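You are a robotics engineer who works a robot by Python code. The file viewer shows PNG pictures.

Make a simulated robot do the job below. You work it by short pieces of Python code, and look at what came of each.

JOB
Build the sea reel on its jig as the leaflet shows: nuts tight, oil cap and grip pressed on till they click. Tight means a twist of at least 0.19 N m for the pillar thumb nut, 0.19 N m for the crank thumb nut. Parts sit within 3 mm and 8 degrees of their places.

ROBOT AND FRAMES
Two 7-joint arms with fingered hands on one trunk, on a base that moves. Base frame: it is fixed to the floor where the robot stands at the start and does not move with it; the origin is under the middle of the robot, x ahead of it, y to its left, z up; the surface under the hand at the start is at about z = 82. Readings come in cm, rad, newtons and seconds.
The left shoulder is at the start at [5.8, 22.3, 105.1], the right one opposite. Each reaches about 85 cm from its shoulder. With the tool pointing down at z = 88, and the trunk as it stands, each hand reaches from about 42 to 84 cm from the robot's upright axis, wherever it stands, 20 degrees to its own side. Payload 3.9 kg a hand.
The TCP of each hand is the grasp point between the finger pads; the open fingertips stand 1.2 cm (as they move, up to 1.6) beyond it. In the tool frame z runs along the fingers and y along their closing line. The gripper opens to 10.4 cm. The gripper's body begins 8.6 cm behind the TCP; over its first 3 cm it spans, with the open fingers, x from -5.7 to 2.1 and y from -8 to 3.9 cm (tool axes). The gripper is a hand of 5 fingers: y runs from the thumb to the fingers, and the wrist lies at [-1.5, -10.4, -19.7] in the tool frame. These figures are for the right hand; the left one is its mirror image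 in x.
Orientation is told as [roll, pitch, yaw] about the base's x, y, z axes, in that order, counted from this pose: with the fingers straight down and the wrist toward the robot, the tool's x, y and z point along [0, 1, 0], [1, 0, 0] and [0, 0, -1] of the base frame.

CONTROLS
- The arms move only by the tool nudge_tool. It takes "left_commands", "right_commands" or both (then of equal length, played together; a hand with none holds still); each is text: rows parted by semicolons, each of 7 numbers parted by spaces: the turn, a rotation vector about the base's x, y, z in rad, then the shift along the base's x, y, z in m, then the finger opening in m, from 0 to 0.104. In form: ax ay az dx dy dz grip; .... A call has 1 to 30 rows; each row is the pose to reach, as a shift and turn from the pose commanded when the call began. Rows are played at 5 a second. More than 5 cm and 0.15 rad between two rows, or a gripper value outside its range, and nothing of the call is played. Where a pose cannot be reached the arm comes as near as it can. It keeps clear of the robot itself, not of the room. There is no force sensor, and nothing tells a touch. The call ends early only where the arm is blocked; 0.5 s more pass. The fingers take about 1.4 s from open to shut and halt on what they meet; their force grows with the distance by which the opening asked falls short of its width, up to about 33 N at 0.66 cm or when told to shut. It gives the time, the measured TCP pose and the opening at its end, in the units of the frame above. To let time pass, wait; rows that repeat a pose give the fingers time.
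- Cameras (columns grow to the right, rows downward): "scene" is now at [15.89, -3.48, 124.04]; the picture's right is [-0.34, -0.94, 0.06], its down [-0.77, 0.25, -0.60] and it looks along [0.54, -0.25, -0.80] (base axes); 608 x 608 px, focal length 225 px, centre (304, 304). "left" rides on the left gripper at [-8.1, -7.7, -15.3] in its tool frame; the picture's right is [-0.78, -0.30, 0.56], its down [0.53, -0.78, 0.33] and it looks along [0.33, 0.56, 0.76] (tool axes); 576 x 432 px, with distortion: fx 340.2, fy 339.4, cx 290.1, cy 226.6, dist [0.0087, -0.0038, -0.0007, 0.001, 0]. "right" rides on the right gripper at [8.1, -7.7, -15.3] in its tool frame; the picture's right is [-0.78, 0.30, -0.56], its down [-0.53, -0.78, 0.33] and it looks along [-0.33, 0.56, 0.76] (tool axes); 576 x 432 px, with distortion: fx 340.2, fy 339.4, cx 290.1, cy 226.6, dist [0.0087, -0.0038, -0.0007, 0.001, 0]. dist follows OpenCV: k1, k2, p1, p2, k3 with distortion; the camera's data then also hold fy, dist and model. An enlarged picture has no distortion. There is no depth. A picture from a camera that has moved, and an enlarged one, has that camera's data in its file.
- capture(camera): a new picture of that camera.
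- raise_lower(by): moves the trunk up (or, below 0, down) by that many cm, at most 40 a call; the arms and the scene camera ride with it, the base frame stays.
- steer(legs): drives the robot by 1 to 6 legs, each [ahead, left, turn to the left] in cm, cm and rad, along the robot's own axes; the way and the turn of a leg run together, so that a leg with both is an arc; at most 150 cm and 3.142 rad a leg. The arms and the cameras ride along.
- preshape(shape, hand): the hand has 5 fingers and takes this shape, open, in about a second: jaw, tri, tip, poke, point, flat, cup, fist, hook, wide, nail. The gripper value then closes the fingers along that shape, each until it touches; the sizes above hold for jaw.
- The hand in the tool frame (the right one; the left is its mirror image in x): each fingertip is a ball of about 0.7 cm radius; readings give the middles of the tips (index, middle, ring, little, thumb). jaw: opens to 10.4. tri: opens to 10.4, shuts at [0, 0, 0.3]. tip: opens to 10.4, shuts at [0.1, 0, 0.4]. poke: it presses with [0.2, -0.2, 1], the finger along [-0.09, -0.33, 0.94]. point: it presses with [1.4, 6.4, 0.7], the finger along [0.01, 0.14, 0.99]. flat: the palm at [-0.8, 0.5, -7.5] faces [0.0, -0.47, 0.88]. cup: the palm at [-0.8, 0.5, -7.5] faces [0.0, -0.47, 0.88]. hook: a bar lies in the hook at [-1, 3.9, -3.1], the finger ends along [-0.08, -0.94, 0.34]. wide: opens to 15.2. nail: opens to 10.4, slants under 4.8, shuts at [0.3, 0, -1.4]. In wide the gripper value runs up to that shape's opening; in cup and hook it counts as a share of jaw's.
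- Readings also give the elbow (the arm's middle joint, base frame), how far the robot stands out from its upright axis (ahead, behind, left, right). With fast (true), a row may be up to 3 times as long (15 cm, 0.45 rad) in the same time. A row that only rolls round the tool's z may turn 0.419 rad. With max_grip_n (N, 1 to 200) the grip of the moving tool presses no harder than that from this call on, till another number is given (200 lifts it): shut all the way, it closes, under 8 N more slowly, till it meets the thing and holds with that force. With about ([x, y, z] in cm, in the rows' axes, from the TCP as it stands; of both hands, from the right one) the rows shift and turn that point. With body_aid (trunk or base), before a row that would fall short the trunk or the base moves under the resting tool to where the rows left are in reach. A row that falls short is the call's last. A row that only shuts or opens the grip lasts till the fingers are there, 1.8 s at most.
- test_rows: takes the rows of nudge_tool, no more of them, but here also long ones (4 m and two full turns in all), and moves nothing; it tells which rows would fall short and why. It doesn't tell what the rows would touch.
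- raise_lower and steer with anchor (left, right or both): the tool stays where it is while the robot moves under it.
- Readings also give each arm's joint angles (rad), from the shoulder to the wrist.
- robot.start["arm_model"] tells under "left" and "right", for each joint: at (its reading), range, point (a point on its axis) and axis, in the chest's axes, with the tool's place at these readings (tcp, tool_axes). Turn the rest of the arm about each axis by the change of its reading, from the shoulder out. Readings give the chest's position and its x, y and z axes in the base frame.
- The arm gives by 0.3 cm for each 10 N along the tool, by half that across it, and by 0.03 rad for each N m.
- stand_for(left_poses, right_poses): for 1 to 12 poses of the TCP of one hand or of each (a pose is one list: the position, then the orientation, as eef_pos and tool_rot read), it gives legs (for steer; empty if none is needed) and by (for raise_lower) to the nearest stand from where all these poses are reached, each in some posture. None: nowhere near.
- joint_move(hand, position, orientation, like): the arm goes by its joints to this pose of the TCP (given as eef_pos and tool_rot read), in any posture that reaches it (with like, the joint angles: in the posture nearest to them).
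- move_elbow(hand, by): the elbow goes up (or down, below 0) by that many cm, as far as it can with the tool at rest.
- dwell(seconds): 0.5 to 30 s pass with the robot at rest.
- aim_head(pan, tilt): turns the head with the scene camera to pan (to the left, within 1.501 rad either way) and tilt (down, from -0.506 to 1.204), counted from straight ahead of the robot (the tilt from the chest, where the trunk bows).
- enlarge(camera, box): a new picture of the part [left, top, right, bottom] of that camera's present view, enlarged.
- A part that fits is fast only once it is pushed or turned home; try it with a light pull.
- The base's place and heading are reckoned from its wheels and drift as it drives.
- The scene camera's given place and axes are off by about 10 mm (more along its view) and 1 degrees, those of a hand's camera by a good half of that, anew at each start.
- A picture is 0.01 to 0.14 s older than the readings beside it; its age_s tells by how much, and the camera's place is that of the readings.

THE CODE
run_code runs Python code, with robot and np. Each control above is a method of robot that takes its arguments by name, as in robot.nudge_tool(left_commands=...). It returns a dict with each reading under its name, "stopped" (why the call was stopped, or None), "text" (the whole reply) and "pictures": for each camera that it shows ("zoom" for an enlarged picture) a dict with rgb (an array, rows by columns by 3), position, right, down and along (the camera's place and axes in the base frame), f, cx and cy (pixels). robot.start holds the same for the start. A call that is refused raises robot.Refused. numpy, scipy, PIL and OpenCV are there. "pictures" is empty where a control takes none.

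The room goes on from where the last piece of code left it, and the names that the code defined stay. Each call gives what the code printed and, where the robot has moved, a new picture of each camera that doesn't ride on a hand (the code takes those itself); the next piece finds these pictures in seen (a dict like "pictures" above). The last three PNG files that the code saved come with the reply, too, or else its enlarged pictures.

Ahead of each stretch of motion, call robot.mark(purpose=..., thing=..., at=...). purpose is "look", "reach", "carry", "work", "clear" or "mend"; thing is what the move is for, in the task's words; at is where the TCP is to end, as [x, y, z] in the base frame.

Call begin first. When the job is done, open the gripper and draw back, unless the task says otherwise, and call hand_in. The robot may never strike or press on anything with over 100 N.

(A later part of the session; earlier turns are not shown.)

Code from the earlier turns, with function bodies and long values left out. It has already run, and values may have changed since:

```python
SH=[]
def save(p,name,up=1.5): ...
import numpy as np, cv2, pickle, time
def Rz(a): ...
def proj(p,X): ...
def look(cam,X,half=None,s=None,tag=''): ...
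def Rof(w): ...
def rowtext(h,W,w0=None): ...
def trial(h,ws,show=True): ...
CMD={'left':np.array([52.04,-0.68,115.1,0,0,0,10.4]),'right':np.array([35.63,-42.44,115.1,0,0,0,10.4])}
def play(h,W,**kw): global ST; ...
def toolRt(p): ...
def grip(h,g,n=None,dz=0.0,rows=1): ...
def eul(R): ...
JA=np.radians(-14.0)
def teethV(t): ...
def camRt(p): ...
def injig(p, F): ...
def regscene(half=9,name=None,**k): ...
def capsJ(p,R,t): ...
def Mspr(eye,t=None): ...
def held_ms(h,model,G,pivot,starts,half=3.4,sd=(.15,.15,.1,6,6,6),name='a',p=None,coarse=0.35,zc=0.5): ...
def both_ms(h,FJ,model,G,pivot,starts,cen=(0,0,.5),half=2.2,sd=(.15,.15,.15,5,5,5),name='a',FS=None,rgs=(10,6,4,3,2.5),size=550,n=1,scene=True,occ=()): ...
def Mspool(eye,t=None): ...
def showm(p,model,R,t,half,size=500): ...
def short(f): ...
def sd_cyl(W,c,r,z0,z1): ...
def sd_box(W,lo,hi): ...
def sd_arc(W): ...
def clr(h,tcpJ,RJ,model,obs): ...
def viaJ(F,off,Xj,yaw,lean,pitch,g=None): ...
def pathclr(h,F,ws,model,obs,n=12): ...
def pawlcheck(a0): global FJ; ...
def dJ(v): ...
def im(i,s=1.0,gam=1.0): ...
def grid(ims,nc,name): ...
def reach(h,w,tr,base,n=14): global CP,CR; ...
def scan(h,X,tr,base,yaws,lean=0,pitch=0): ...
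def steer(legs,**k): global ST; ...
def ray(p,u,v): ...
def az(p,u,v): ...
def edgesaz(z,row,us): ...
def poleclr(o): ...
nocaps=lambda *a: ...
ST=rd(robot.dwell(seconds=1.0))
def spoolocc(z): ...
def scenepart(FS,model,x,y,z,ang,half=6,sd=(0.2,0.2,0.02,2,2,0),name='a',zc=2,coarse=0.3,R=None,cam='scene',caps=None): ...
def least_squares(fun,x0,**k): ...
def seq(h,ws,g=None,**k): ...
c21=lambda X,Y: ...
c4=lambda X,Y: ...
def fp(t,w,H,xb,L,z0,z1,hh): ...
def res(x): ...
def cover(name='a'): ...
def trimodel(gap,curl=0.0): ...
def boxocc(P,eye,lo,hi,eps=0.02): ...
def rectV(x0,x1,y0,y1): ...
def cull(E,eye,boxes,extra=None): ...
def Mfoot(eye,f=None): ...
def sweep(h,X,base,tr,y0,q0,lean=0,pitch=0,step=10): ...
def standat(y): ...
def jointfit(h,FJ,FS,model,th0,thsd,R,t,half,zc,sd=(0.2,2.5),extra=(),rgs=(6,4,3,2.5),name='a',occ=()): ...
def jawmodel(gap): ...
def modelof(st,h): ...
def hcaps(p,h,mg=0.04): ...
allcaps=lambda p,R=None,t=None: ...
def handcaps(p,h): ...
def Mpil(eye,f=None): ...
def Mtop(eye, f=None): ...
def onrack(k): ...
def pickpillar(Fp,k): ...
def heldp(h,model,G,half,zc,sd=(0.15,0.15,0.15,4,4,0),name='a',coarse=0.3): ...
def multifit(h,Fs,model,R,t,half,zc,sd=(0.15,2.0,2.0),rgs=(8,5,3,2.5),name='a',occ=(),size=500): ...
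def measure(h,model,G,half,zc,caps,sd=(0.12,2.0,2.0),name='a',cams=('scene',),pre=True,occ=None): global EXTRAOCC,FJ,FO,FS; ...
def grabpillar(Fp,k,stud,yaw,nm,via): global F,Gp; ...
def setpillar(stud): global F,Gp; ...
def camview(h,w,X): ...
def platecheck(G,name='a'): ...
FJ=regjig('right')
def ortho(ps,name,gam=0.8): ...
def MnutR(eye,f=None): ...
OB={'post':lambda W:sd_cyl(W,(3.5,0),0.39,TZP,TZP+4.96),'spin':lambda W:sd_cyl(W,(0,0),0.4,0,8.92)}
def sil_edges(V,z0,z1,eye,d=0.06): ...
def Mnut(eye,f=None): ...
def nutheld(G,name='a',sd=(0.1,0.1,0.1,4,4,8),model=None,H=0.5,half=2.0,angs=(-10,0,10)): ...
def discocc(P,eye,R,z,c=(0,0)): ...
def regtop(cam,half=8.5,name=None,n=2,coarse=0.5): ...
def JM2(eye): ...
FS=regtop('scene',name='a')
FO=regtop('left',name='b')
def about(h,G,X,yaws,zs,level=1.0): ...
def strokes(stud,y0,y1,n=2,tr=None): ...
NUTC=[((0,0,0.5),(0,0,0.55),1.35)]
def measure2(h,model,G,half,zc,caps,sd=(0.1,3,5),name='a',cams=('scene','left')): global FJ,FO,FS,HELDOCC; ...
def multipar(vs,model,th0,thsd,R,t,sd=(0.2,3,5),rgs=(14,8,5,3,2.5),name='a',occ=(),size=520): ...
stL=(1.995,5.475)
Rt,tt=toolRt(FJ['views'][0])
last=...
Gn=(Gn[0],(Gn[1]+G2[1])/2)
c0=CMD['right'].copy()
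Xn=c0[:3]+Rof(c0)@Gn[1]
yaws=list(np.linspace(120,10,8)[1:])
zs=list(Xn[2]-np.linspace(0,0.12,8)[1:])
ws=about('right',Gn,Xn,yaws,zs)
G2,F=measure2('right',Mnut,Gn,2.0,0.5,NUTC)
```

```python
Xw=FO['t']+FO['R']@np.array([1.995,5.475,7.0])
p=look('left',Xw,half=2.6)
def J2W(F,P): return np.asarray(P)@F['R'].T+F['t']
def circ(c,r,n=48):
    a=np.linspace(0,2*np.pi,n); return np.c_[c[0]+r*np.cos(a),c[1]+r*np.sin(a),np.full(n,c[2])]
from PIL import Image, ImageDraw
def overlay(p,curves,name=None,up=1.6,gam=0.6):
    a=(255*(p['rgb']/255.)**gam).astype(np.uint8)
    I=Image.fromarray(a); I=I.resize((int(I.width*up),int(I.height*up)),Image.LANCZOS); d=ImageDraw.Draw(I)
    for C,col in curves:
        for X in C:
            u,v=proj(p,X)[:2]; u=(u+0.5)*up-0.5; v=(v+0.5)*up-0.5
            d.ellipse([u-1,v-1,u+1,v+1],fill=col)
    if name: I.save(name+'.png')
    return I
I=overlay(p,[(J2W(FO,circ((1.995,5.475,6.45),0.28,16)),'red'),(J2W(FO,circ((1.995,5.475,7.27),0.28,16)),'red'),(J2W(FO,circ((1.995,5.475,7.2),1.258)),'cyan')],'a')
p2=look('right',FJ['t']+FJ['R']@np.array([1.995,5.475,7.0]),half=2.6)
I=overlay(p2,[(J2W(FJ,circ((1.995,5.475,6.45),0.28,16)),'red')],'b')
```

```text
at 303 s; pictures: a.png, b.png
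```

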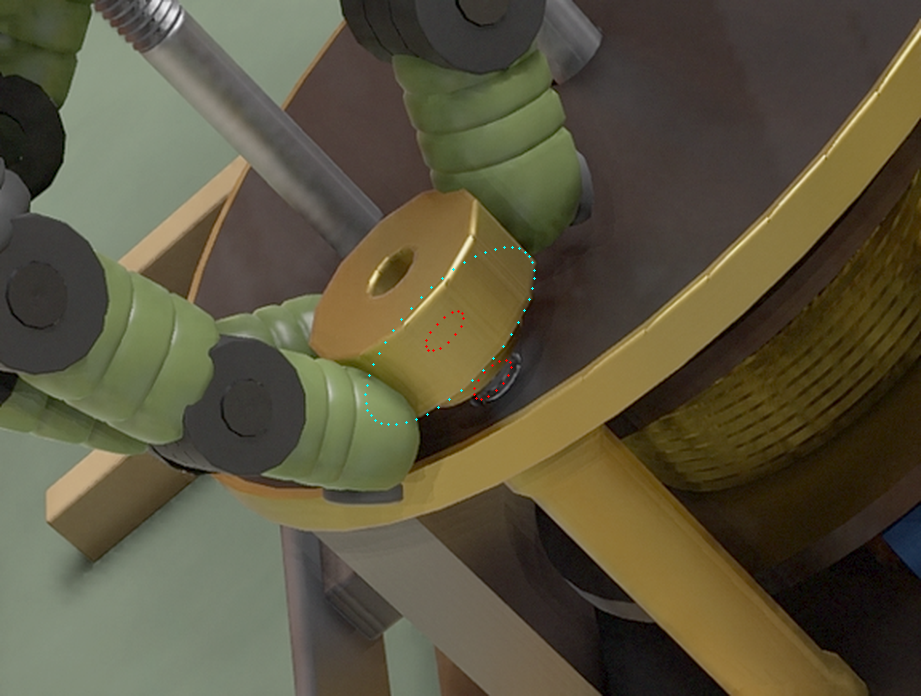

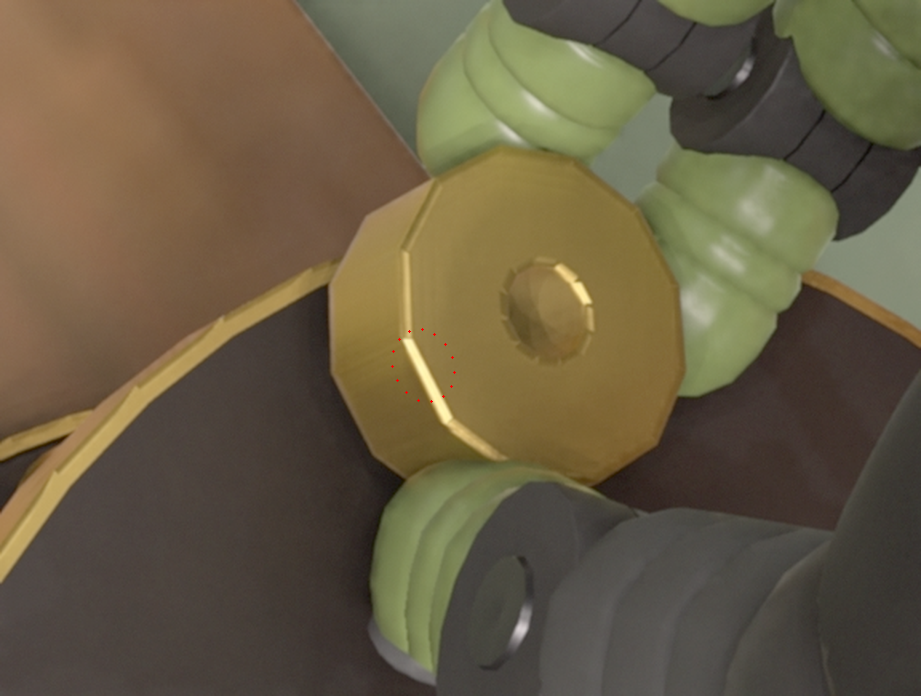

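```python
L=[(i,p) for i,p in enumerate(SH) if p.get('cam')=='left' and i>600]
for i,p in L: print(i,np.round(p['cmd']['right'][:4],2) if isinstance(p['cmd'],dict) else p['cmd'],p['box'],p['position'].round(2) if hasattr(p['position'],'round') else p['position'],p['f'])
```

```text
607 [ 39.88  -1.78  94.53 167.91] [np.float64(193.48513758823592), np.float64(35.14075597455539), np.float64(289.48513758823594), np.float64(107.14075597455539)] [ 37.49  33.37 109.17] 2043.3
608 [ 39.88  -1.78  94.53 167.91] [np.float64(193.48513758823592), np.float64(105.27881740656596), np.float64(289.48513758823594), np.float64(177.27881740656596)] [ 37.49  33.37 109.17] 2041.5
609 [ 39.88  -1.78  94.53 167.91] [np.float64(263.6231990202465), np.float64(35.14075597455539), np.float64(359.6231990202465), np.float64(107.14075597455539)] [ 37.49  33.37 109.17] 2045.1
610 [ 39.88  -1.78  94.53 167.91] [np.float64(263.6231990202465), np.float64(105.27881740656596), np.float64(359.6231990202465), np.float64(177.27881740656596)] [ 37.49  33.37 109.17] 2043.3
613 [ 39.88  -1.78  94.53 167.91] [np.float64(199.89390105893196), np.float64(85.26779321665808), np.float64(295.893901058932), np.float64(157.26779321665808)] [ 37.49  33.37 109.17] 2043.3
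619 [ 39.53  -1.59  94.27 167.97] [np.float64(193.59008453457773), np.float64(35.27105999455081), np.float64(289.5900845345777), np.float64(107.27105999455081)] [ 37.49  33.35 109.19] 2043.3
620 [ 39.53  -1.59  94.27 167.97] [np.float64(193.59008453457773), np.float64(105.41887234967646), np.float64(289.5900845345777), np.float64(177.41887234967646)] [ 37.49  33.35 109.19] 2041.5
621 [ 39.53  -1.59  94.27 167.97] [np.float64(263.7378968897034), np.float64(35.27105999455081), np.float64(359.7378968897034), np.float64(107.27105999455081)] [ 37.49  33.35 109.19] 2045.1
622 [ 39.53  -1.59  94.27 167.97] [np.float64(263.7378968897034), np.float64(105.41887234967646), np.float64(359.7378968897034), np.float64(177.41887234967646)] [ 37.49  33.35 109.19] 2041.5
625 [ 39.53  -1.59  94.27 167.97] [np.float64(200.63528664568761), np.float64(84.27915474416426), np.float64(296.63528664568764), np.float64(156.27915474416426)] [ 37.49  33.35 109.19] 2041.5
631 [ 39.46  -1.6   93.65 167.97] [np.float64(193.59348960638533), np.float64(35.173607268767555), np.float64(289.59348960638533), np.float64(107.17360726876755)] [ 37.5   33.36 109.18] 2043.3
632 [ 39.46  -1.6   93.65 167.97] [np.float64(193.59348960638533), np.float64(105.31604500822641), np.float64(289.59348960638533), np.float64(177.3160450082264)] [ 37.5   33.36 109.18] 2041.5
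633 [ 39.46  -1.6   93.65 167.97] [np.float64(263.7359273458442), np.float64(35.173607268767555), np.float64(359.7359273458442), np.float64(107.17360726876755)] [ 37.5   33.36 109.18] 2045.1
634 [ 39.46  -1.6   93.65 167.97] [np.float64(263.7359273458442), np.float64(105.31604500822641), np.float64(359.7359273458442), np.float64(177.3160450082264)] [ 37.5   33.36 109.18] 2041.5
637 [ 39.46  -1.6   93.65 167.97] [np.float64(204.58072779355732), np.float64(86.82225879314178), np.float64(300.58072779355734), np.float64(158.82225879314177)] [ 37.5   33.36 109.18] 2041.5
643 [ 39.74  -1.8   93.49 120.01] [np.float64(193.5682303989711), np.float64(35.19550848885633), np.float64(289.5682303989711), np.float64(107.19550848885633)] [ 37.46  33.34 109.18] 2043.3
644 [ 39.74  -1.8   93.49 120.01] [np.float64(193.5682303989711), np.float64(105.37127907673107), np.float64(289.5682303989711), np.float64(177.37127907673107)] [ 37.46  33.34 109.18] 2041.5
645 [ 39.74  -1.8   93.49 120.01] [np.float64(263.7440009868459), np.float64(35.19550848885633), np.float64(359.7440009868459), np.float64(107.19550848885633)] [ 37.46  33.34 109.18] 2045.1
646 [ 39.74  -1.8   93.49 120.01] [np.float64(263.7440009868459), np.float64(105.37127907673107), np.float64(359.7440009868459), np.float64(177.37127907673107)] [ 37.46  33.34 109.18] 2041.5
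649 [ 39.74  -1.8   93.49 120.01] [np.float64(204.88674253117782), np.float64(87.71308856920102), np.float64(300.8867425311778), np.float64(159.71308856920103)] [ 37.46  33.34 109.18] 2041.5
655 [39.46 -2.38 93.37 10.  ] [np.float64(193.46807459921706), np.float64(35.25325878797126), np.float64(289.46807459921706), np.float64(107.25325878797126)] [ 37.48  33.33 109.18] 2043.3
656 [39.46 -2.38 93.37 10.  ] [np.float64(193.46807459921706), np.float64(105.4310264678794), np.float64(289.46807459921706), np.float64(177.4310264678794)] [ 37.48  33.33 109.18] 2041.5
657 [39.46 -2.38 93.37 10.  ] [np.float64(263.6458422791252), np.float64(35.25325878797126), np.float64(359.6458422791252), np.float64(107.25325878797126)] [ 37.48  33.33 109.18] 2045.1
658 [39.46 -2.38 93.37 10.  ] [np.float64(263.6458422791252), np.float64(105.4310264678794), np.float64(359.6458422791252), np.float64(177.4310264678794)] [ 37.48  33.33 109.18] 2043.3
661 [39.46 -2.38 93.37 10.  ] [np.float64(205.34792577797472), np.float64(87.44720269505531), np.float64(301.34792577797475), np.float64(159.4472026950553)] [ 37.48  33.33 109.18] 2041.5
662 [39.46 -2.38 93.37 10.  ] [np.float64(208.46653016164237), np.float64(91.66818325032236), np.float64(304.46653016164237), np.float64(163.66818325032236)] [ 37.48  33.33 109.18] 2043.3
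at 303 s; pictures: none, as the robot has not moved
```

```python
ims=[]
for i in (637,649,661):
    p=dict(SH[i]); 
    for k in ('position','right','down','along'): p[k]=SH[662][k] if False else p[k]
    I=overlay(p,[(J2W(FO,circ((1.995,5.475,7.2),1.258)),'cyan'),(J2W(FO,circ((1.995,5.475,8.22),1.258)),'cyan'),(J2W(FO,circ((1.995,5.475,8.22),0.34,16)),'red'),(J2W(FO,circ((1.995,5.475,6.45),0.28,16)),'red')],None,up=2.4)
    u,v=proj(p,Xw)[:2]
    ims.append(I.crop((int(u*2.4-330),int(v*2.4-380),int(u*2.4+270),int(v*2.4+220))))
W=Image.new('RGB',(1800,600))
for k,I in enumerate(ims): W.paste(I,(600*k,0))
W.save('a.png')
```

```text
at 303 s; pictures: a.png
```

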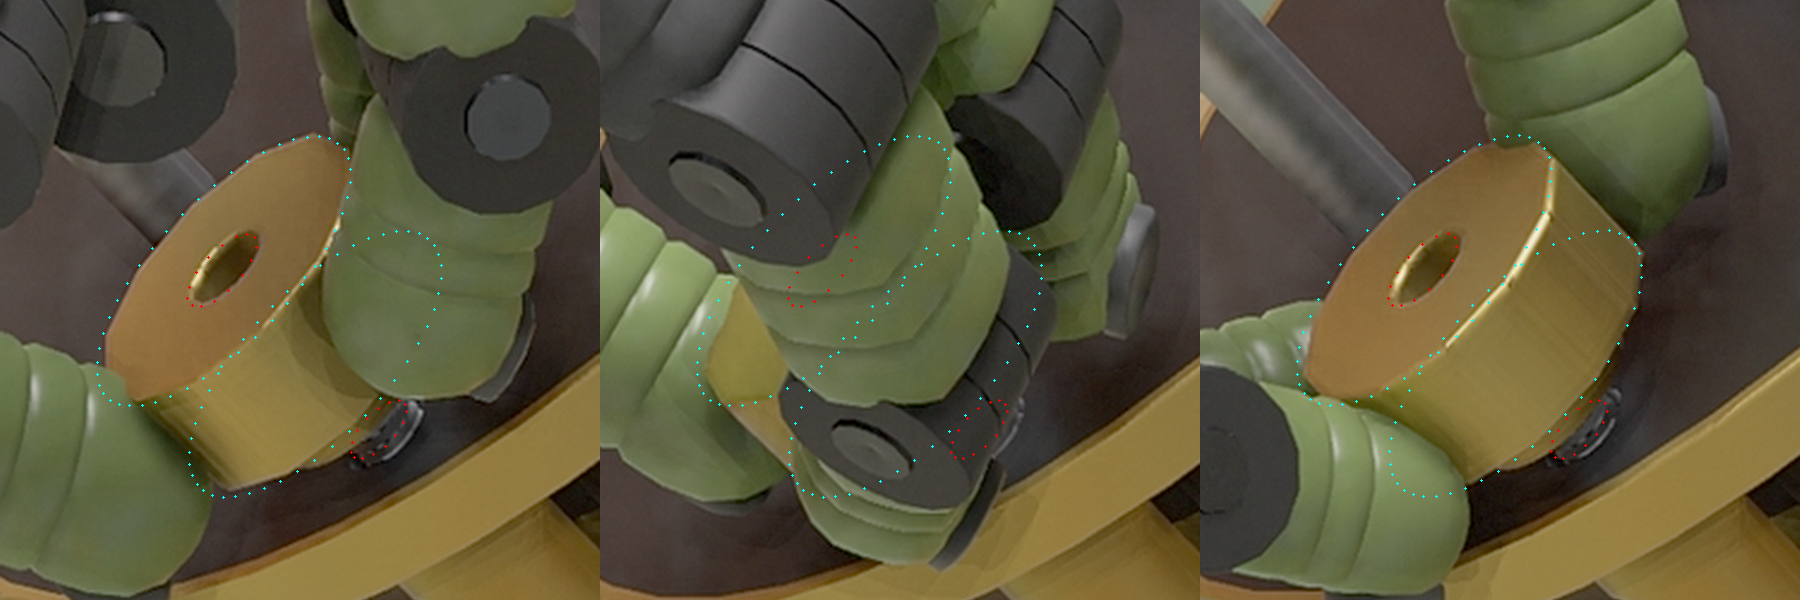

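```python
def circum(h='right'):
    T=np.array(ST[h+'_fingertips'])[[0,1,4]]
    A=2*(T[1:,:2]-T[0,:2]); b=(T[1:,:2]**2).sum(1)-(T[0,:2]**2).sum()
    c=np.linalg.solve(A,b); return c,np.linalg.norm(T[0,:2]-c),T[:,2].mean()
c,r,z=circum(); Rt,tt=toolRt(FJ['views'][0])
print(c,r,z,'axis',tt+Rt@np.r_[c,z], 'err',tt-CMD['right'][:3])
print(OB.keys())
short(pathclr); short(clr); short(play); short(rowtext)
```

```text
[0.321 0.034] 1.694577697283834 0.4266666666666667 axis [39.66  -2.225 93.239] err [ 0.219 -0.182  0.284]
dict_keys(['post', 'spin'])
at 303 s; pictures: none, as the robot has not moved
```

```python
for f in (pathclr,clr,play): print(f.__name__, short(f))
def wv(x,y,z,yaw,g): return np.array([x,y,z,yaw,0,0,g],float)
def clrJ(h,tcpJ,yaw,model,obs):
    RJ=Rz(-JA)@Rof(wv(0,0,0,yaw,0))
    return clr(h,np.array(tcpJ,float),RJ,model,obs)
for g in (1.3,3.3):
  for z in (8.15,7.7):
    print(g,z,[(y,clrJ('right',(1.995,5.475,z),y,trimodel(g),OB)) for y in (0,10,40,80,120,150,170,180)])
```

```text
pathclr toolRt + NULL F 'views' [] 0 [] call1 unpack_sequence =>Rt, tt; F 'cmd' [] =>c; L0 =>out; CMD h [] =>a; ws get_iter for_iter =>b; (9,) =>best; np .linspace + NULL|self 0 1 n call3 get_iter for_iter =>s; a 1 s - * np .nan_to_num + NULL|self b call1 s * + =>w; F 'R' [] .T Rof + NULL w call1 @ Rof + NULL c call1 .T @ Rt @ =>R, F; 'R' [] .T tt, w None 3 binary_slice + c None 3 binary_slice - F 't' [] - @ =>t; clr + NULL h t R, model obs call5 0 [] =>r; r 0 [] best 0 [] bool(<) if_true jump_backward L0 r list_extend round + NULL s 2 call2 list_append call_intrinsic_1 INTRINSIC_LIST_TO_TUPLE =>best; jump_backward end_for pop_top out .append + NULL|self best call1 pop_top np .nan_to_num + NULL|self b call1 =>a; jump_backward end_for pop_top out RET;
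clr model unpack_sequence =>P, rs; P, h 'right' bool(==) if_false 1 jump_forward -1 1 1 L3 * =>P, P; RJ .T @ tcpJ + =>W; L0 =>out; obs .items + NULL|self call0 get_iter for_iter unpack_sequence =>n, f; f W call1 rs - =>d, out; .append + NULL|self round + NULL float + NULL d .min + NULL|self call0 call1 2 call2 n ':' + str + NULL d .argmin + NULL|self call0 9 // call1 + L2 call1 pop_top jump_backward end_for pop_top sorted + NULL out call1 RET;
play range + NULL 0 len + NULL W call1 30 call3 get_iter for_iter =>k; W, k k 30 + binary_slice =>Wk; robot .nudge_tool () build_map h '_commands' + rowtext + NULL h, Wk call2 build_map dict_merge kw dict_merge call_function_ex =>r; rd + NULL r call1 =>ST; r 'stopped' [] to_bool if_false print + NULL 'STOPPED:' r 'stopped' [] call2 pop_top print + NULL r 'text' [] None 600 binary_slice call1 pop_top np .array + NULL|self Wk -1 [] call1 CMD h store_subscr meas + NULL h call1 =>m, m; None 6 binary_slice CMD h [] None 6 store_slice r swap pop_top RET; np .array + NULL|self Wk -1 [] call1 CMD h store_subscr jump_backward end_for pop_top r RET;
1.3 8.15 [(0, [(1.03, 'post:13'), (3.74, 'spin:4')]), (10, [(1.14, 'post:13'), (3.31, 'spin:4')]), (40, [(2.3, 'spin:4'), (2.59, 'post:14')]), (80, [(1.52, 'post:4'), (2.44, 'spin:4')]), (120, [(2.04, 'post:4'), (4.0, 'spin:4')]), (150, [(3.53, 'post:4'), (3.87, 'spin:0')]), (170, [(3.46, 'spin:1'), (4.1, 'post:0')]), (180, [(3.1, 'spin:1'), (3.86, 'post:0')])]
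1.3 7.7 [(0, [(0.74, 'post:13'), (3.65, 'spin:13')]), (10, [(0.87, 'post:13'), (3.23, 'spin:4')]), (40, [(2.2, 'spin:4'), (2.4, 'post:14')]), (80, [(1.42, 'post:4'), (2.34, 'spin:4')]), (120, [(1.98, 'post:4'), (3.93, 'spin:4')]), (150, [(3.53, 'post:4'), (3.87, 'spin:0')]), (170, [(3.44, 'spin:1'), (4.1, 'post:0')]), (180, [(3.05, 'spin:1'), (3.86, 'post:0')])]
3.3 8.15 [(0, [(1.03, 'post:13'), (3.67, 'spin:3')]), (10, [(1.14, 'post:13'), (3.13, 'spin:4')]), (40, [(1.7, 'spin:4'), (2.59, 'post:14')]), (80, [(1.05, 'post:4'), (1.93, 'spin:4')]), (120, [(1.76, 'post:4'), (4.02, 'spin:3')]), (150, [(3.54, 'post:4'), (4.11, 'spin:0')]), (170, [(3.33, 'spin:0'), (4.52, 'post:3')]), (180, [(2.97, 'spin:1'), (4.2, 'post:0')])]
3.3 7.7 [(0, [(0.74, 'post:13'), (3.63, 'spin:4')]), (10, [(0.87, 'post:13'), (3.05, 'spin:4')]), (40, [(1.57, 'spin:4'), (2.4, 'post:14')]), (80, [(1.0, 'post:4'), (1.82, 'spin:4')]), (120, [(1.73, 'post:4'), (3.99, 'spin:4')]), (150, [(3.54, 'post:4'), (4.11, 'spin:0')]), (170, [(3.33, 'spin:0'), (4.52, 'post:3')]), (180, [(2.95, 'spin:1'), (4.2, 'post:0')])]
at 303 s; pictures: none, as the robot has not moved
```

```python
def swing(h,ax,z0,z1,y0,y1,g,step=22.0):
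    n=int(np.ceil(abs(y1-y0)/step))
    return [wv(ax[0],ax[1],z0+(z1-z0)*k/n,y0+(y1-y0)*k/n,g) for k in range(1,n+1)]
def nutview(name='a',st=None,z=7.2,cam='left',F=None):
    F=F or (FO if cam=='left' else FS)
    Xw=F['t']+F['R']@np.array([st[0],st[1],z]); p=look(cam,Xw,half=2.4)
    return p
AXL=(39.45,-2.0)
h='right'
robot.mark(purpose='work',thing='pillar thumb nut',at=[AXL[0],AXL[1],93.8])
c=CMD[h].copy()
w1=c.copy(); w1[2]+=0.25; w1[6]=3.3
w2=w1.copy()
W=[w1,w2,wv(AXL[0],AXL[1],93.8,16,3.3)]+swing(h,AXL,93.8,93.8,16,172,3.3)
seq(h,W)
pa=nutview(st=stL)
grip(h,0,14)
print(circum())
seq(h,swing(h,AXL,93.78,93.68,172,10,0,step=18))
print(circum())
G2=(Gn[0],np.r_[circum()[0],0.92])
G2,F=measure2('right',MnutR,G2,2.0,0.5,NUTC,name='b')
pb=nutview(st=stL)
def cmpnut(ps,st,z,F,name='a',R=1.258,H=1.02):
    ims=[]
    for p in ps:
        I=overlay(p,[(J2W(F,circ((st[0],st[1],z),R)),'cyan'),(J2W(F,circ((st[0],st[1],z+H),R)),'cyan'),(J2W(F,circ((st[0],st[1],z+H),0.34,16)),'red')],None,up=2.4)
        u,v=proj(p,F['t']+F['R']@np.array([st[0],st[1],z+0.3]))[:2]
        ims.append(I.crop((int(u*2.4-300),int(v*2.4-300),int(u*2.4+300),int(v*2.4+300))))
    W=Image.new('RGB',(600*len(ims),600))
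    for k,I in enumerate(ims): W.paste(I,(600*k,0))
    W.save(name+'.png')
cmpnut([SH[661],pa,pb],stL,7.2,FO)
```

```text
right t 306.2 at [ 39.6   -1.99  93.83 171.72  -0.06  -0.11   3.35] err [ 0.15  0.01  0.03 -0.28 -0.06 -0.11] q [ 1.54 -0.03 -1.59  1.    2.13 -1.76 -1.92] elbow [ 33. -27. 116.]
right t 308.0 at [ 39.61  -2.01  93.8  172.29  -0.06  -0.29   1.8 ] err [ 0.16 -0.01  0.    0.29 -0.06 -0.29] q [ 1.54 -0.03 -1.59  1.    2.13 -1.77 -1.93] elbow [ 33. -27. 115.]
   tips [[0.89, 1.46, 0.31], [-0.92, 1.37, 0.34], [-2.49, -0.73, -6.18], [-3.6, -0.68, -6.79], [-0.07, -1.78, 0.27]] chest [-3.56, -7.5, 117.8]
(array([ 0.058, -0.056]), np.float64(1.7290117226990092), np.float64(0.3066666666666667))
right t 310.5 at [39.69 -2.12 93.86  9.85  0.   -0.17  1.75] err [ 0.24 -0.12  0.18 -0.15  0.   -0.17] q [ 1.67  0.21 -1.76  1.97  0.9  -1.43  1.69] elbow [ 32. -35. 119.]
(array([-0.036,  0.008]), np.float64(1.6998242944100657), np.float64(0.3333333333333333))
t [36.43 -6.94 85.84] rpy [ -0.1  -0.1 -14.2] q (0.5, 376, 385) sd [0.01 0.01 0.02 0.05 0.1  0.09]
t [36.5  -6.84 85.45] rpy [ -0.   0. -14.] q (0.24, 770, 821) sd [0.02 0.01 0.04 0.09 0.1  0.09]
t [36.37 -7.08 85.61] rpy [ -0.1   0.2 -14.2] q (0.28, 757, 775) sd [0.01 0.02 0.01 0.04 0.05 0.08]
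hand only: part in jig [2.   5.42 7.06] [ -1.1  -2.1 -57.3]
t [1.98 5.47 7.15] rpy [  0.   -0.1 -56.5] q [('right', 0.71, 70), ('scene', 0.33, 29), ('left', 0.49, 65)] sd [0.01 0.01 0.01 0.37 0.44 4.48]
   in hand [0.01 0.01 0.84] shift [ 0.05 -0.   -0.08] turned [-0.8  2.2 -0.8]
at 311 s; pictures: scene, b.png, a.png
```

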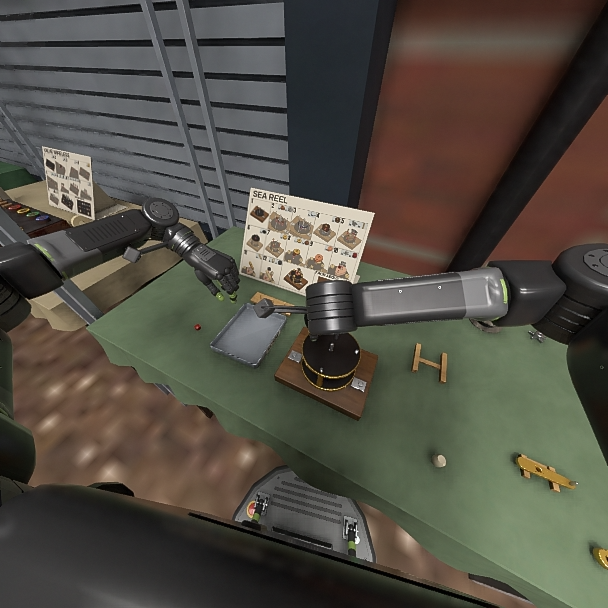

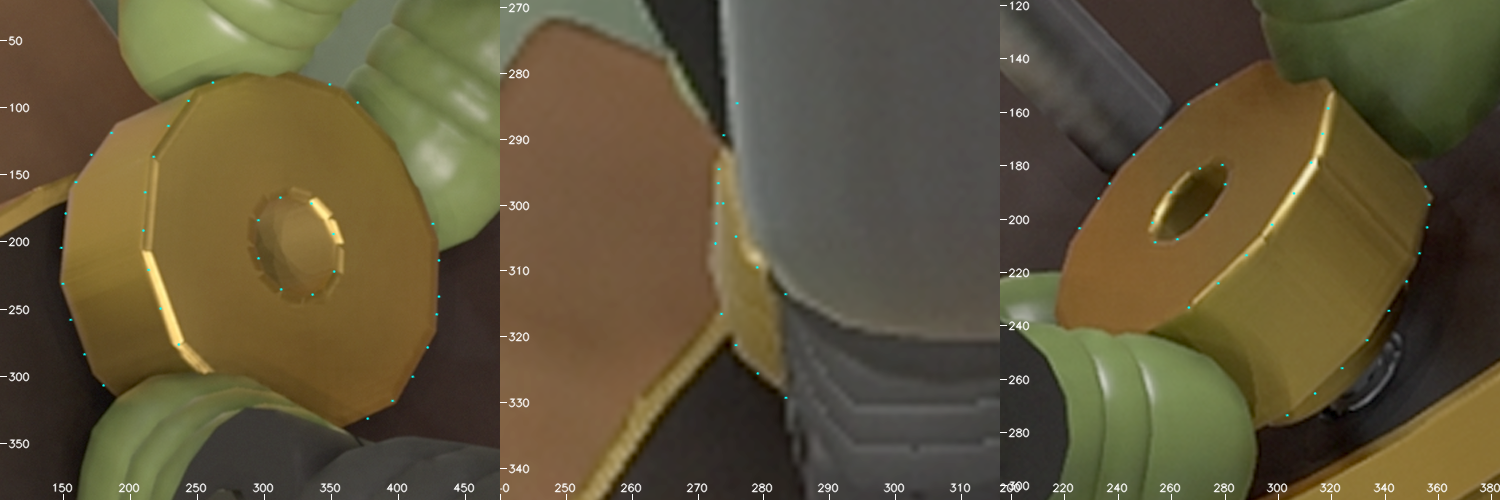

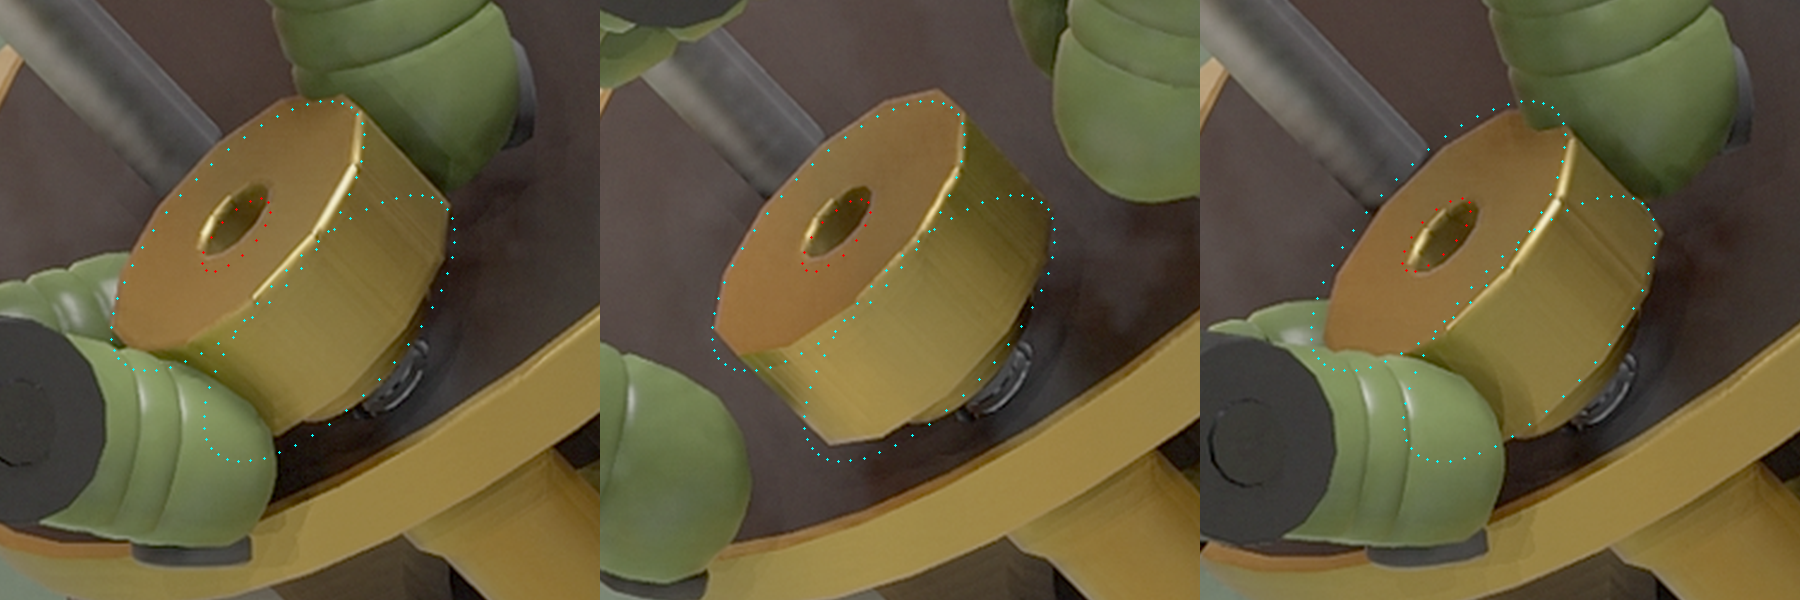

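```python
import cv2
def tofull(p):
    # affine from picture px to full-view px (undistorted enlarge has own axes; use homography by rotation only)
    K=np.array([[p['f'],0,p['cx']],[0,p['f'],p['cy']],[0,0,1]]); R=np.array([p['right'],p['down'],p['along']])
    return K,R
def warp_to(p,ref):
    K,R=tofull(p); K0,R0=tofull(ref); H=K0@R0@R.T@np.linalg.inv(K)
    return cv2.warpPerspective(p['rgb'],H,(ref['rgb'].shape[1],ref['rgb'].shape[0]),flags=cv2.INTER_CUBIC)
def regshift(a,b,box):
    x0,y0,x1,y1=box
    A=cv2.GaussianBlur(a.astype(np.float32).mean(2),(0,0),1.0); B=cv2.GaussianBlur(b.astype(np.float32).mean(2),(0,0),1.0)
    T=A[y0:y1,x0:x1]; m=14
    S=B[max(0,y0-m):y1+m,max(0,x0-m):x1+m]
    r=cv2.matchTemplate(S,T,cv2.TM_CCOEFF_NORMED); j,i=np.unravel_index(r.argmax(),r.shape)
    def sub(f,k): 
        return k+(0.5*(f[k-1]-f[k+1])/(f[k-1]-2*f[k]+f[k+1]) if 0<k<len(f)-1 else 0)
    return np.array([sub(r[j],i)-(x0-max(0,x0-m)),sub(r[:,i],j)-(y0-max(0,y0-m))]),r.max()
ref=pa
ims=[warp_to(p,ref) for p in (SH[637],SH[661],pa,pb)]
u,v=proj(ref,FO['t']+FO['R']@np.array([1.995,5.475,8.22]))[:2]; u=int(u);v=int(v)
u2,v2=proj(ref,FO['t']+FO['R']@np.array([1.995,5.475,6.45]))[:2]; u2=int(u2);v2=int(v2)
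ax=np.array([u2-u,v2-v])/1.77; print(ax)
bx_h=(u-24,v-28,u+20,v+18); bx_p=(u2+20,v2+10,u2+130,v2+90)
for a in ims:
    s1,q1=regshift(ims[2],a,bx_h); s2,q2=regshift(ims[2],a,bx_p); d=s1-s2
    print(s1.round(2),round(q1,2),s2.round(2),round(q2,2),'down by',(d@ax/(ax@ax)).round(3),'side',(np.cross(ax,d)/(ax@ax)).round(3))
I=Image.fromarray(ims[2]); d=ImageDraw.Draw(I); d.rectangle(bx_h,outline='red'); d.rectangle(bx_p,outline='red'); I.resize((1152,864)).save('a.png')
```

```text
[36.723 36.723]
[ 0.07 -1.64] 0.97 [ 2.04 -0.02] 1.0 down by -0.049 side 0.005
[-0.13  0.62] 0.9 [-0.02  0.53] 0.99 down by -0.0 side 0.003
[-0. -0.] 1.0 [0. 0.] 1.0 down by -0.0 side 0.0
[4.73 0.71] 0.93 [ 3.05 -0.88] 1.0 down by 0.045 side -0.001
at 311 s; pictures: a.png
```

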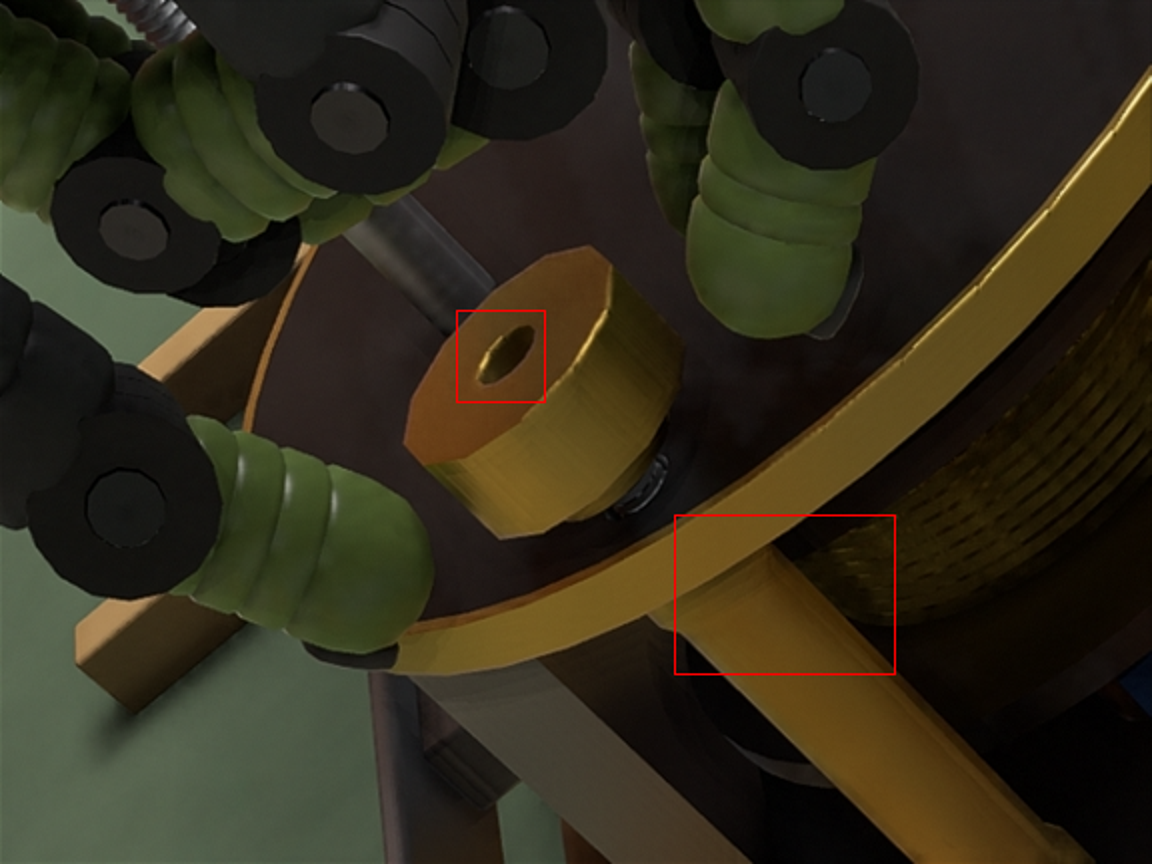

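```python
def nutdrop(p0,p1,F,st,ztop,bx_ref):
    b=warp_to(p1,p0); a=p0['rgb']
    u,v=proj(p0,F['t']+F['R']@np.array([st[0],st[1],ztop]))[:2]
    u2,v2=proj(p0,F['t']+F['R']@np.array([st[0],st[1],6.45]))[:2]
    ax=np.array([u2-u,v2-v])/(ztop-6.45); u,v,u2,v2=map(int,(u,v,u2,v2))
    s1,q1=regshift(a,b,(u-26,v-28,u+24,v+22)); s2,q2=regshift(a,b,(u2+bx_ref[0],v2+bx_ref[1],u2+bx_ref[2],v2+bx_ref[3])); d=s1-s2
    return float(d@ax/(ax@ax)),float((ax[0]*d[1]-ax[1]*d[0])/(ax@ax)),round(float(q1),2),round(float(q2),2)
def stroke(h,ax,z,yhi,ylo,N=14,go_=3.2,dz=0.06,step=21.5):
    c=CMD[h].copy()
    w1=c.copy(); w1[6]=go_
    W=[w1]+swing(h,ax,c[2],z,c[3],yhi,go_,step=23)
    W+=[wv(ax[0],ax[1],z,yhi,0)]+swing(h,ax,z,z-dz,yhi,ylo,0,step=step)
    return seq(h,W,max_grip_n=N)
zn=7.155; prev=pb; log=[]
for k in range(3):
    stroke('right',AXL,93.8-(7.2-zn),176,6)
    p=nutview(st=stL,z=7.2); r=nutdrop(prev,p,FO,stL,zn+1.02,(20,10,130,90)); zn-=r[0]; prev=p; log.append(r)
    print(k,r,round(zn,3),circum())
    if r[0]<0.035: break
cmpnut([pb,prev],stL,7.2,FO)
```

```text
right t 316.7 at [39.64 -2.1  93.85  5.9   0.4   0.    1.73] err [ 0.19 -0.1   0.16 -0.1   0.4   0.  ] q [ 1.65  0.2  -1.74  1.96  0.9  -1.48  1.74] elbow [ 33. -35. 118.]
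0 (0.048646153583669596, 0.008134765154555025, 0.98, 1.0) 7.106 (array([-0.088,  0.04 ]), np.float64(1.7300351609819797), np.float64(0.37999999999999995))
right t 322.9 at [39.69 -2.14 93.81  6.02  0.11 -0.17  1.53] err [ 0.24 -0.14  0.16  0.02  0.11 -0.17] q [ 1.64  0.2  -1.72  1.96  0.89 -1.5   1.73] elbow [ 32. -35. 118.]
1 (0.03906180216684664, -0.0007930622336532957, 0.97, 1.0) 7.067 (array([ 0.06 , -0.032]), np.float64(1.6662406949881752), np.float64(0.3433333333333333))
right t 329.1 at [39.62 -2.03 93.65  5.96  0.17  0.    1.81] err [ 0.17 -0.03  0.04 -0.04  0.17  0.  ] q [ 1.56  0.21 -1.67  1.95  0.85 -1.55  1.68] elbow [ 33. -35. 116.]
2 (0.040926563471998634, -0.013499473677005021, 0.97, 1.0) 7.026 (array([-0.   ,  0.058]), np.float64(1.689152315957137), np.float64(0.3433333333333333))
at 329 s; pictures: scene, a.png
```

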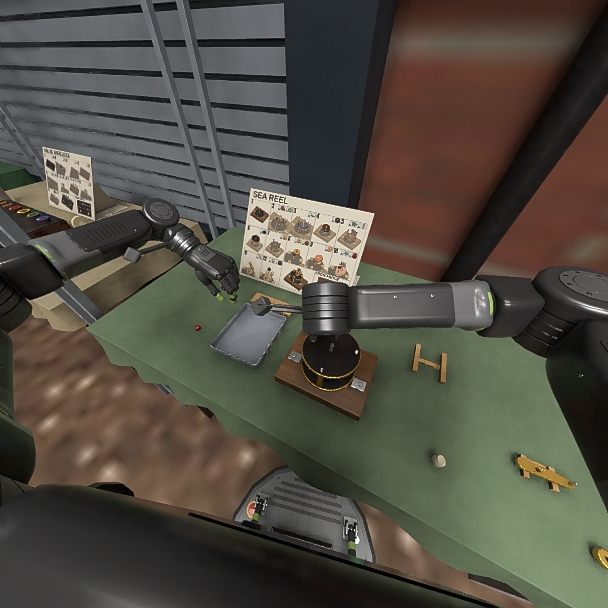

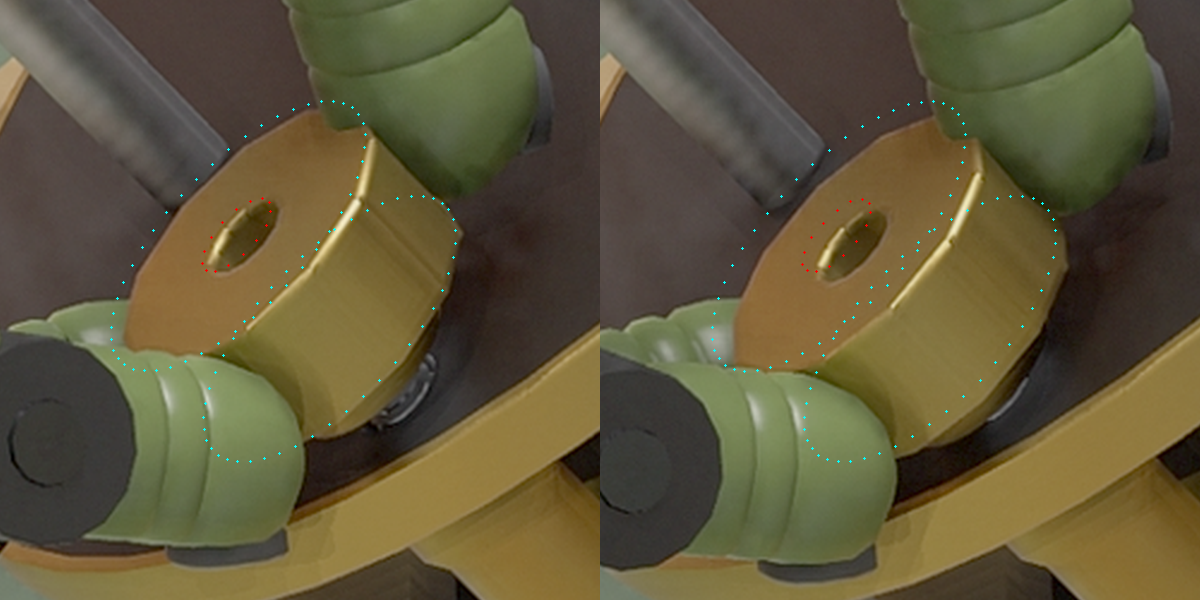

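```python
p_first=pb
for k in range(4):
    stroke('right',AXL,93.8-(7.2-zn),176,6)
    p=nutview(st=stL,z=7.2); r=nutdrop(prev,p,FO,stL,zn+1.02,(20,10,130,90)); zn-=r[0]; pprev=prev; prev=p; log.append(r)
    print(k,r,round(zn,3),circum())
    if r[0]<0.03: break
cmpnut([pprev,prev],stL,7.2,FO)
```

```text
right t 335.4 at [39.67 -2.13 93.71  5.84  0.29  0.    1.67] err [ 0.22 -0.13  0.14 -0.16  0.29  0.  ] q [ 1.54  0.21 -1.63  1.96  0.83 -1.58  1.66] elbow [ 33. -35. 115.]
0 (0.03589948366199624, -0.009025810737874026, 0.99, 1.0) 6.99 (array([ 0.091, -0.067]), np.float64(1.738189324502391), np.float64(0.3433333333333333))
right t 341.6 at [39.73 -2.14 93.69  5.84 -0.06 -0.11  1.51] err [ 0.28 -0.14  0.16 -0.16 -0.06 -0.11] q [ 1.56  0.21 -1.66  1.95  0.84 -1.56  1.68] elbow [ 33. -35. 116.]
1 (0.039861058054840755, 0.00024518980761333654, 0.99, 1.0) 6.951 (array([ 0.064, -0.078]), np.float64(1.7281983121501632), np.float64(0.41333333333333333))
right t 348.1 at [39.67 -2.26 93.83  6.07  0.34 -0.11  1.7 ] err [ 0.22 -0.26  0.34  0.07  0.34 -0.11] q [ 1.52  0.21 -1.62  1.96  0.82 -1.58  1.65] elbow [ 33. -35. 114.]
2 (0.048003570924710526, 0.016763643943456523, 0.97, 1.0) 6.903 (array([0.114, 0.024]), np.float64(1.7077834116489228), np.float64(0.3566666666666667))
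right t 354.3 at [39.51 -2.15 93.51  5.67 -0.06 -0.11  1.58] err [ 0.06 -0.15  0.07 -0.33 -0.06 -0.11] q [ 1.54  0.21 -1.65  1.95  0.83 -1.57  1.67] elbow [ 32. -35. 115.]
3 (0.036855802000741525, -0.012132961803184523, 0.98, 1.0) 6.866 (array([0.028, 0.045]), np.float64(1.731020867135321), np.float64(0.3666666666666667))
at 354 s; pictures: scene, a.png
```

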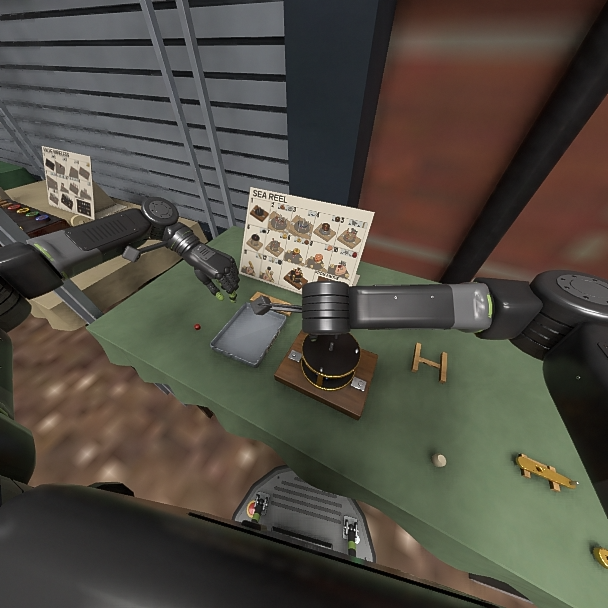

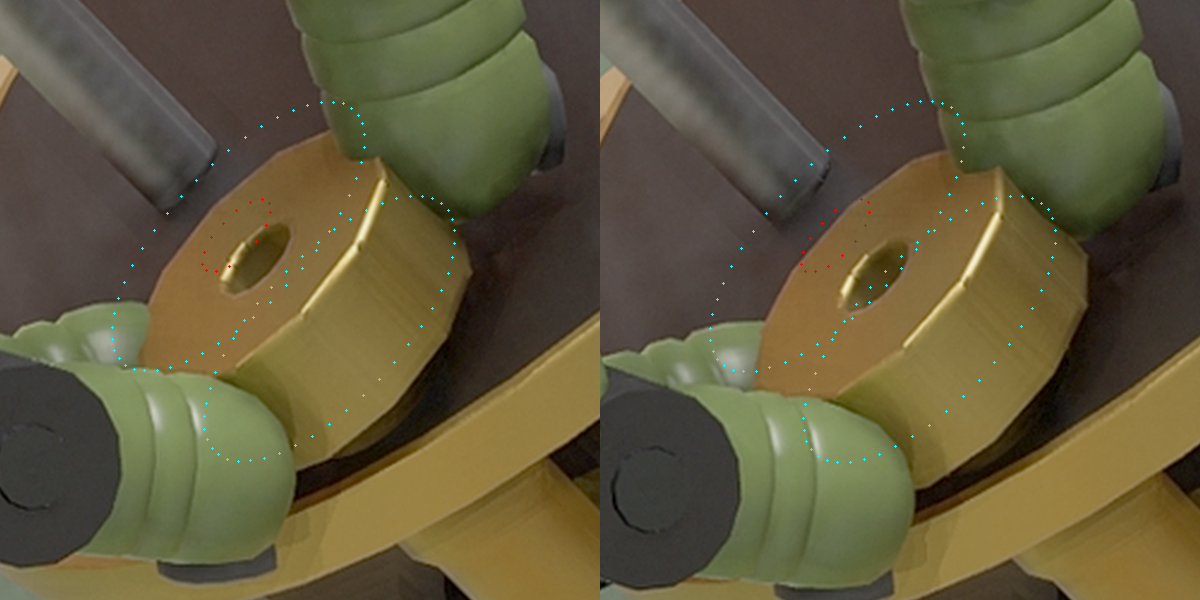

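```python
for k in range(3):
    stroke('right',AXL,93.8-(7.2-zn),176,6,N=18)
    p=nutview(st=stL,z=7.2); r=nutdrop(prev,p,FO,stL,zn+1.02,(20,10,130,90)); zn-=r[0]; pprev=prev; prev=p; log.append(r)
    print(k,r,round(zn,3),circum())
    if r[0]<0.03: break
cmpnut([pprev,prev],stL,6.75,FO)
```

```text
right t 360.9 at [39.64 -1.5  93.53  6.3   0.4  -0.23  1.37] err [ 0.19  0.5   0.12  0.3   0.4  -0.23] q [ 1.56  0.2  -1.66  1.95  0.84 -1.54  1.68] elbow [ 33. -35. 116.]
0 (-0.0008202331294081997, 0.023561848039320384, 0.97, 1.0) 6.867 (array([-0.545, -0.072]), np.float64(1.7063943355524818), np.float64(0.21666666666666665))
at 361 s; pictures: scene, a.png
```

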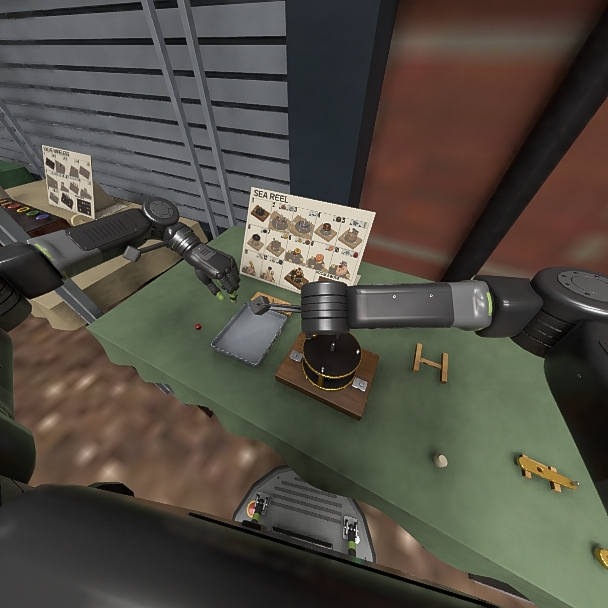

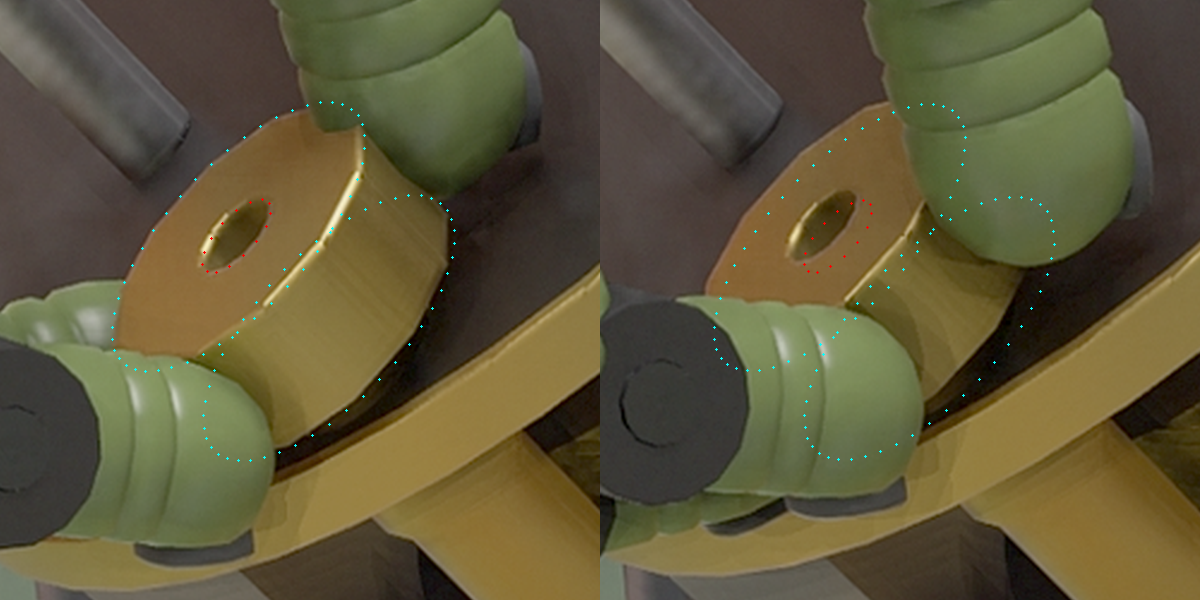

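```python
print(ST['right_fingertips'], ST['right_eef_pos'], ST['right_tool_rot'])
def bigshift(a,b,box,m=30):
    x0,y0,x1,y1=box
    A=a.astype(np.float32).mean(2); B=b.astype(np.float32).mean(2)
    T=A[y0:y1,x0:x1]; xs=max(0,x0-m); ys=max(0,y0-m); S=B[ys:y1+m,xs:x1+m]
    r=cv2.matchTemplate(S,T,cv2.TM_CCOEFF_NORMED); j,i=np.unravel_index(r.argmax(),r.shape)
    def sub(f,k): return k+(0.5*(f[k-1]-f[k+1])/(f[k-1]-2*f[k]+f[k+1]) if 0<k<len(f)-1 else 0)
    return np.array([sub(r[j],i)-(x0-xs),sub(r[:,i],j)-(y0-ys)]).round(2),round(float(r.max()),2)
for a_ in (pb,pprev):
    b=warp_to(prev,a_)
    print('pillar',bigshift(a_['rgb'],b,(350,270,460,350)),'H-rest',bigshift(a_['rgb'],b,(32,305,100,365)))
pr=look('right',FJ['t']+FJ['R']@np.array([1.995,5.475,7.3]),half=2.6)
save(pr,'b')
W=Image.new('RGB',(1152,432)); W.paste(Image.fromarray(pprev['rgb']),(0,0)); W.paste(Image.fromarray(warp_to(prev,pprev)),(576,0)); W.resize((1728,648)).save('a.png')
```

```text
[[0.79, 0.99, 0.25], [-0.83, 1.61, 0.42], [-2.55, -0.4, -6.6], [-3.75, -0.6, -6.99], [1.09, -0.56, -0.02]] [39.64, -1.5, 93.53] [0.007, -0.004, 0.11]
pillar (array([-7.37, -5.12]), 0.99) H-rest (array([-20.4 ,   7.85]), 0.7)
pillar (array([ -8.52, -10.  ]), 0.99) H-rest (array([-21.93,   7.06]), 0.69)
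at 361 s; pictures: b.png, a.png
```

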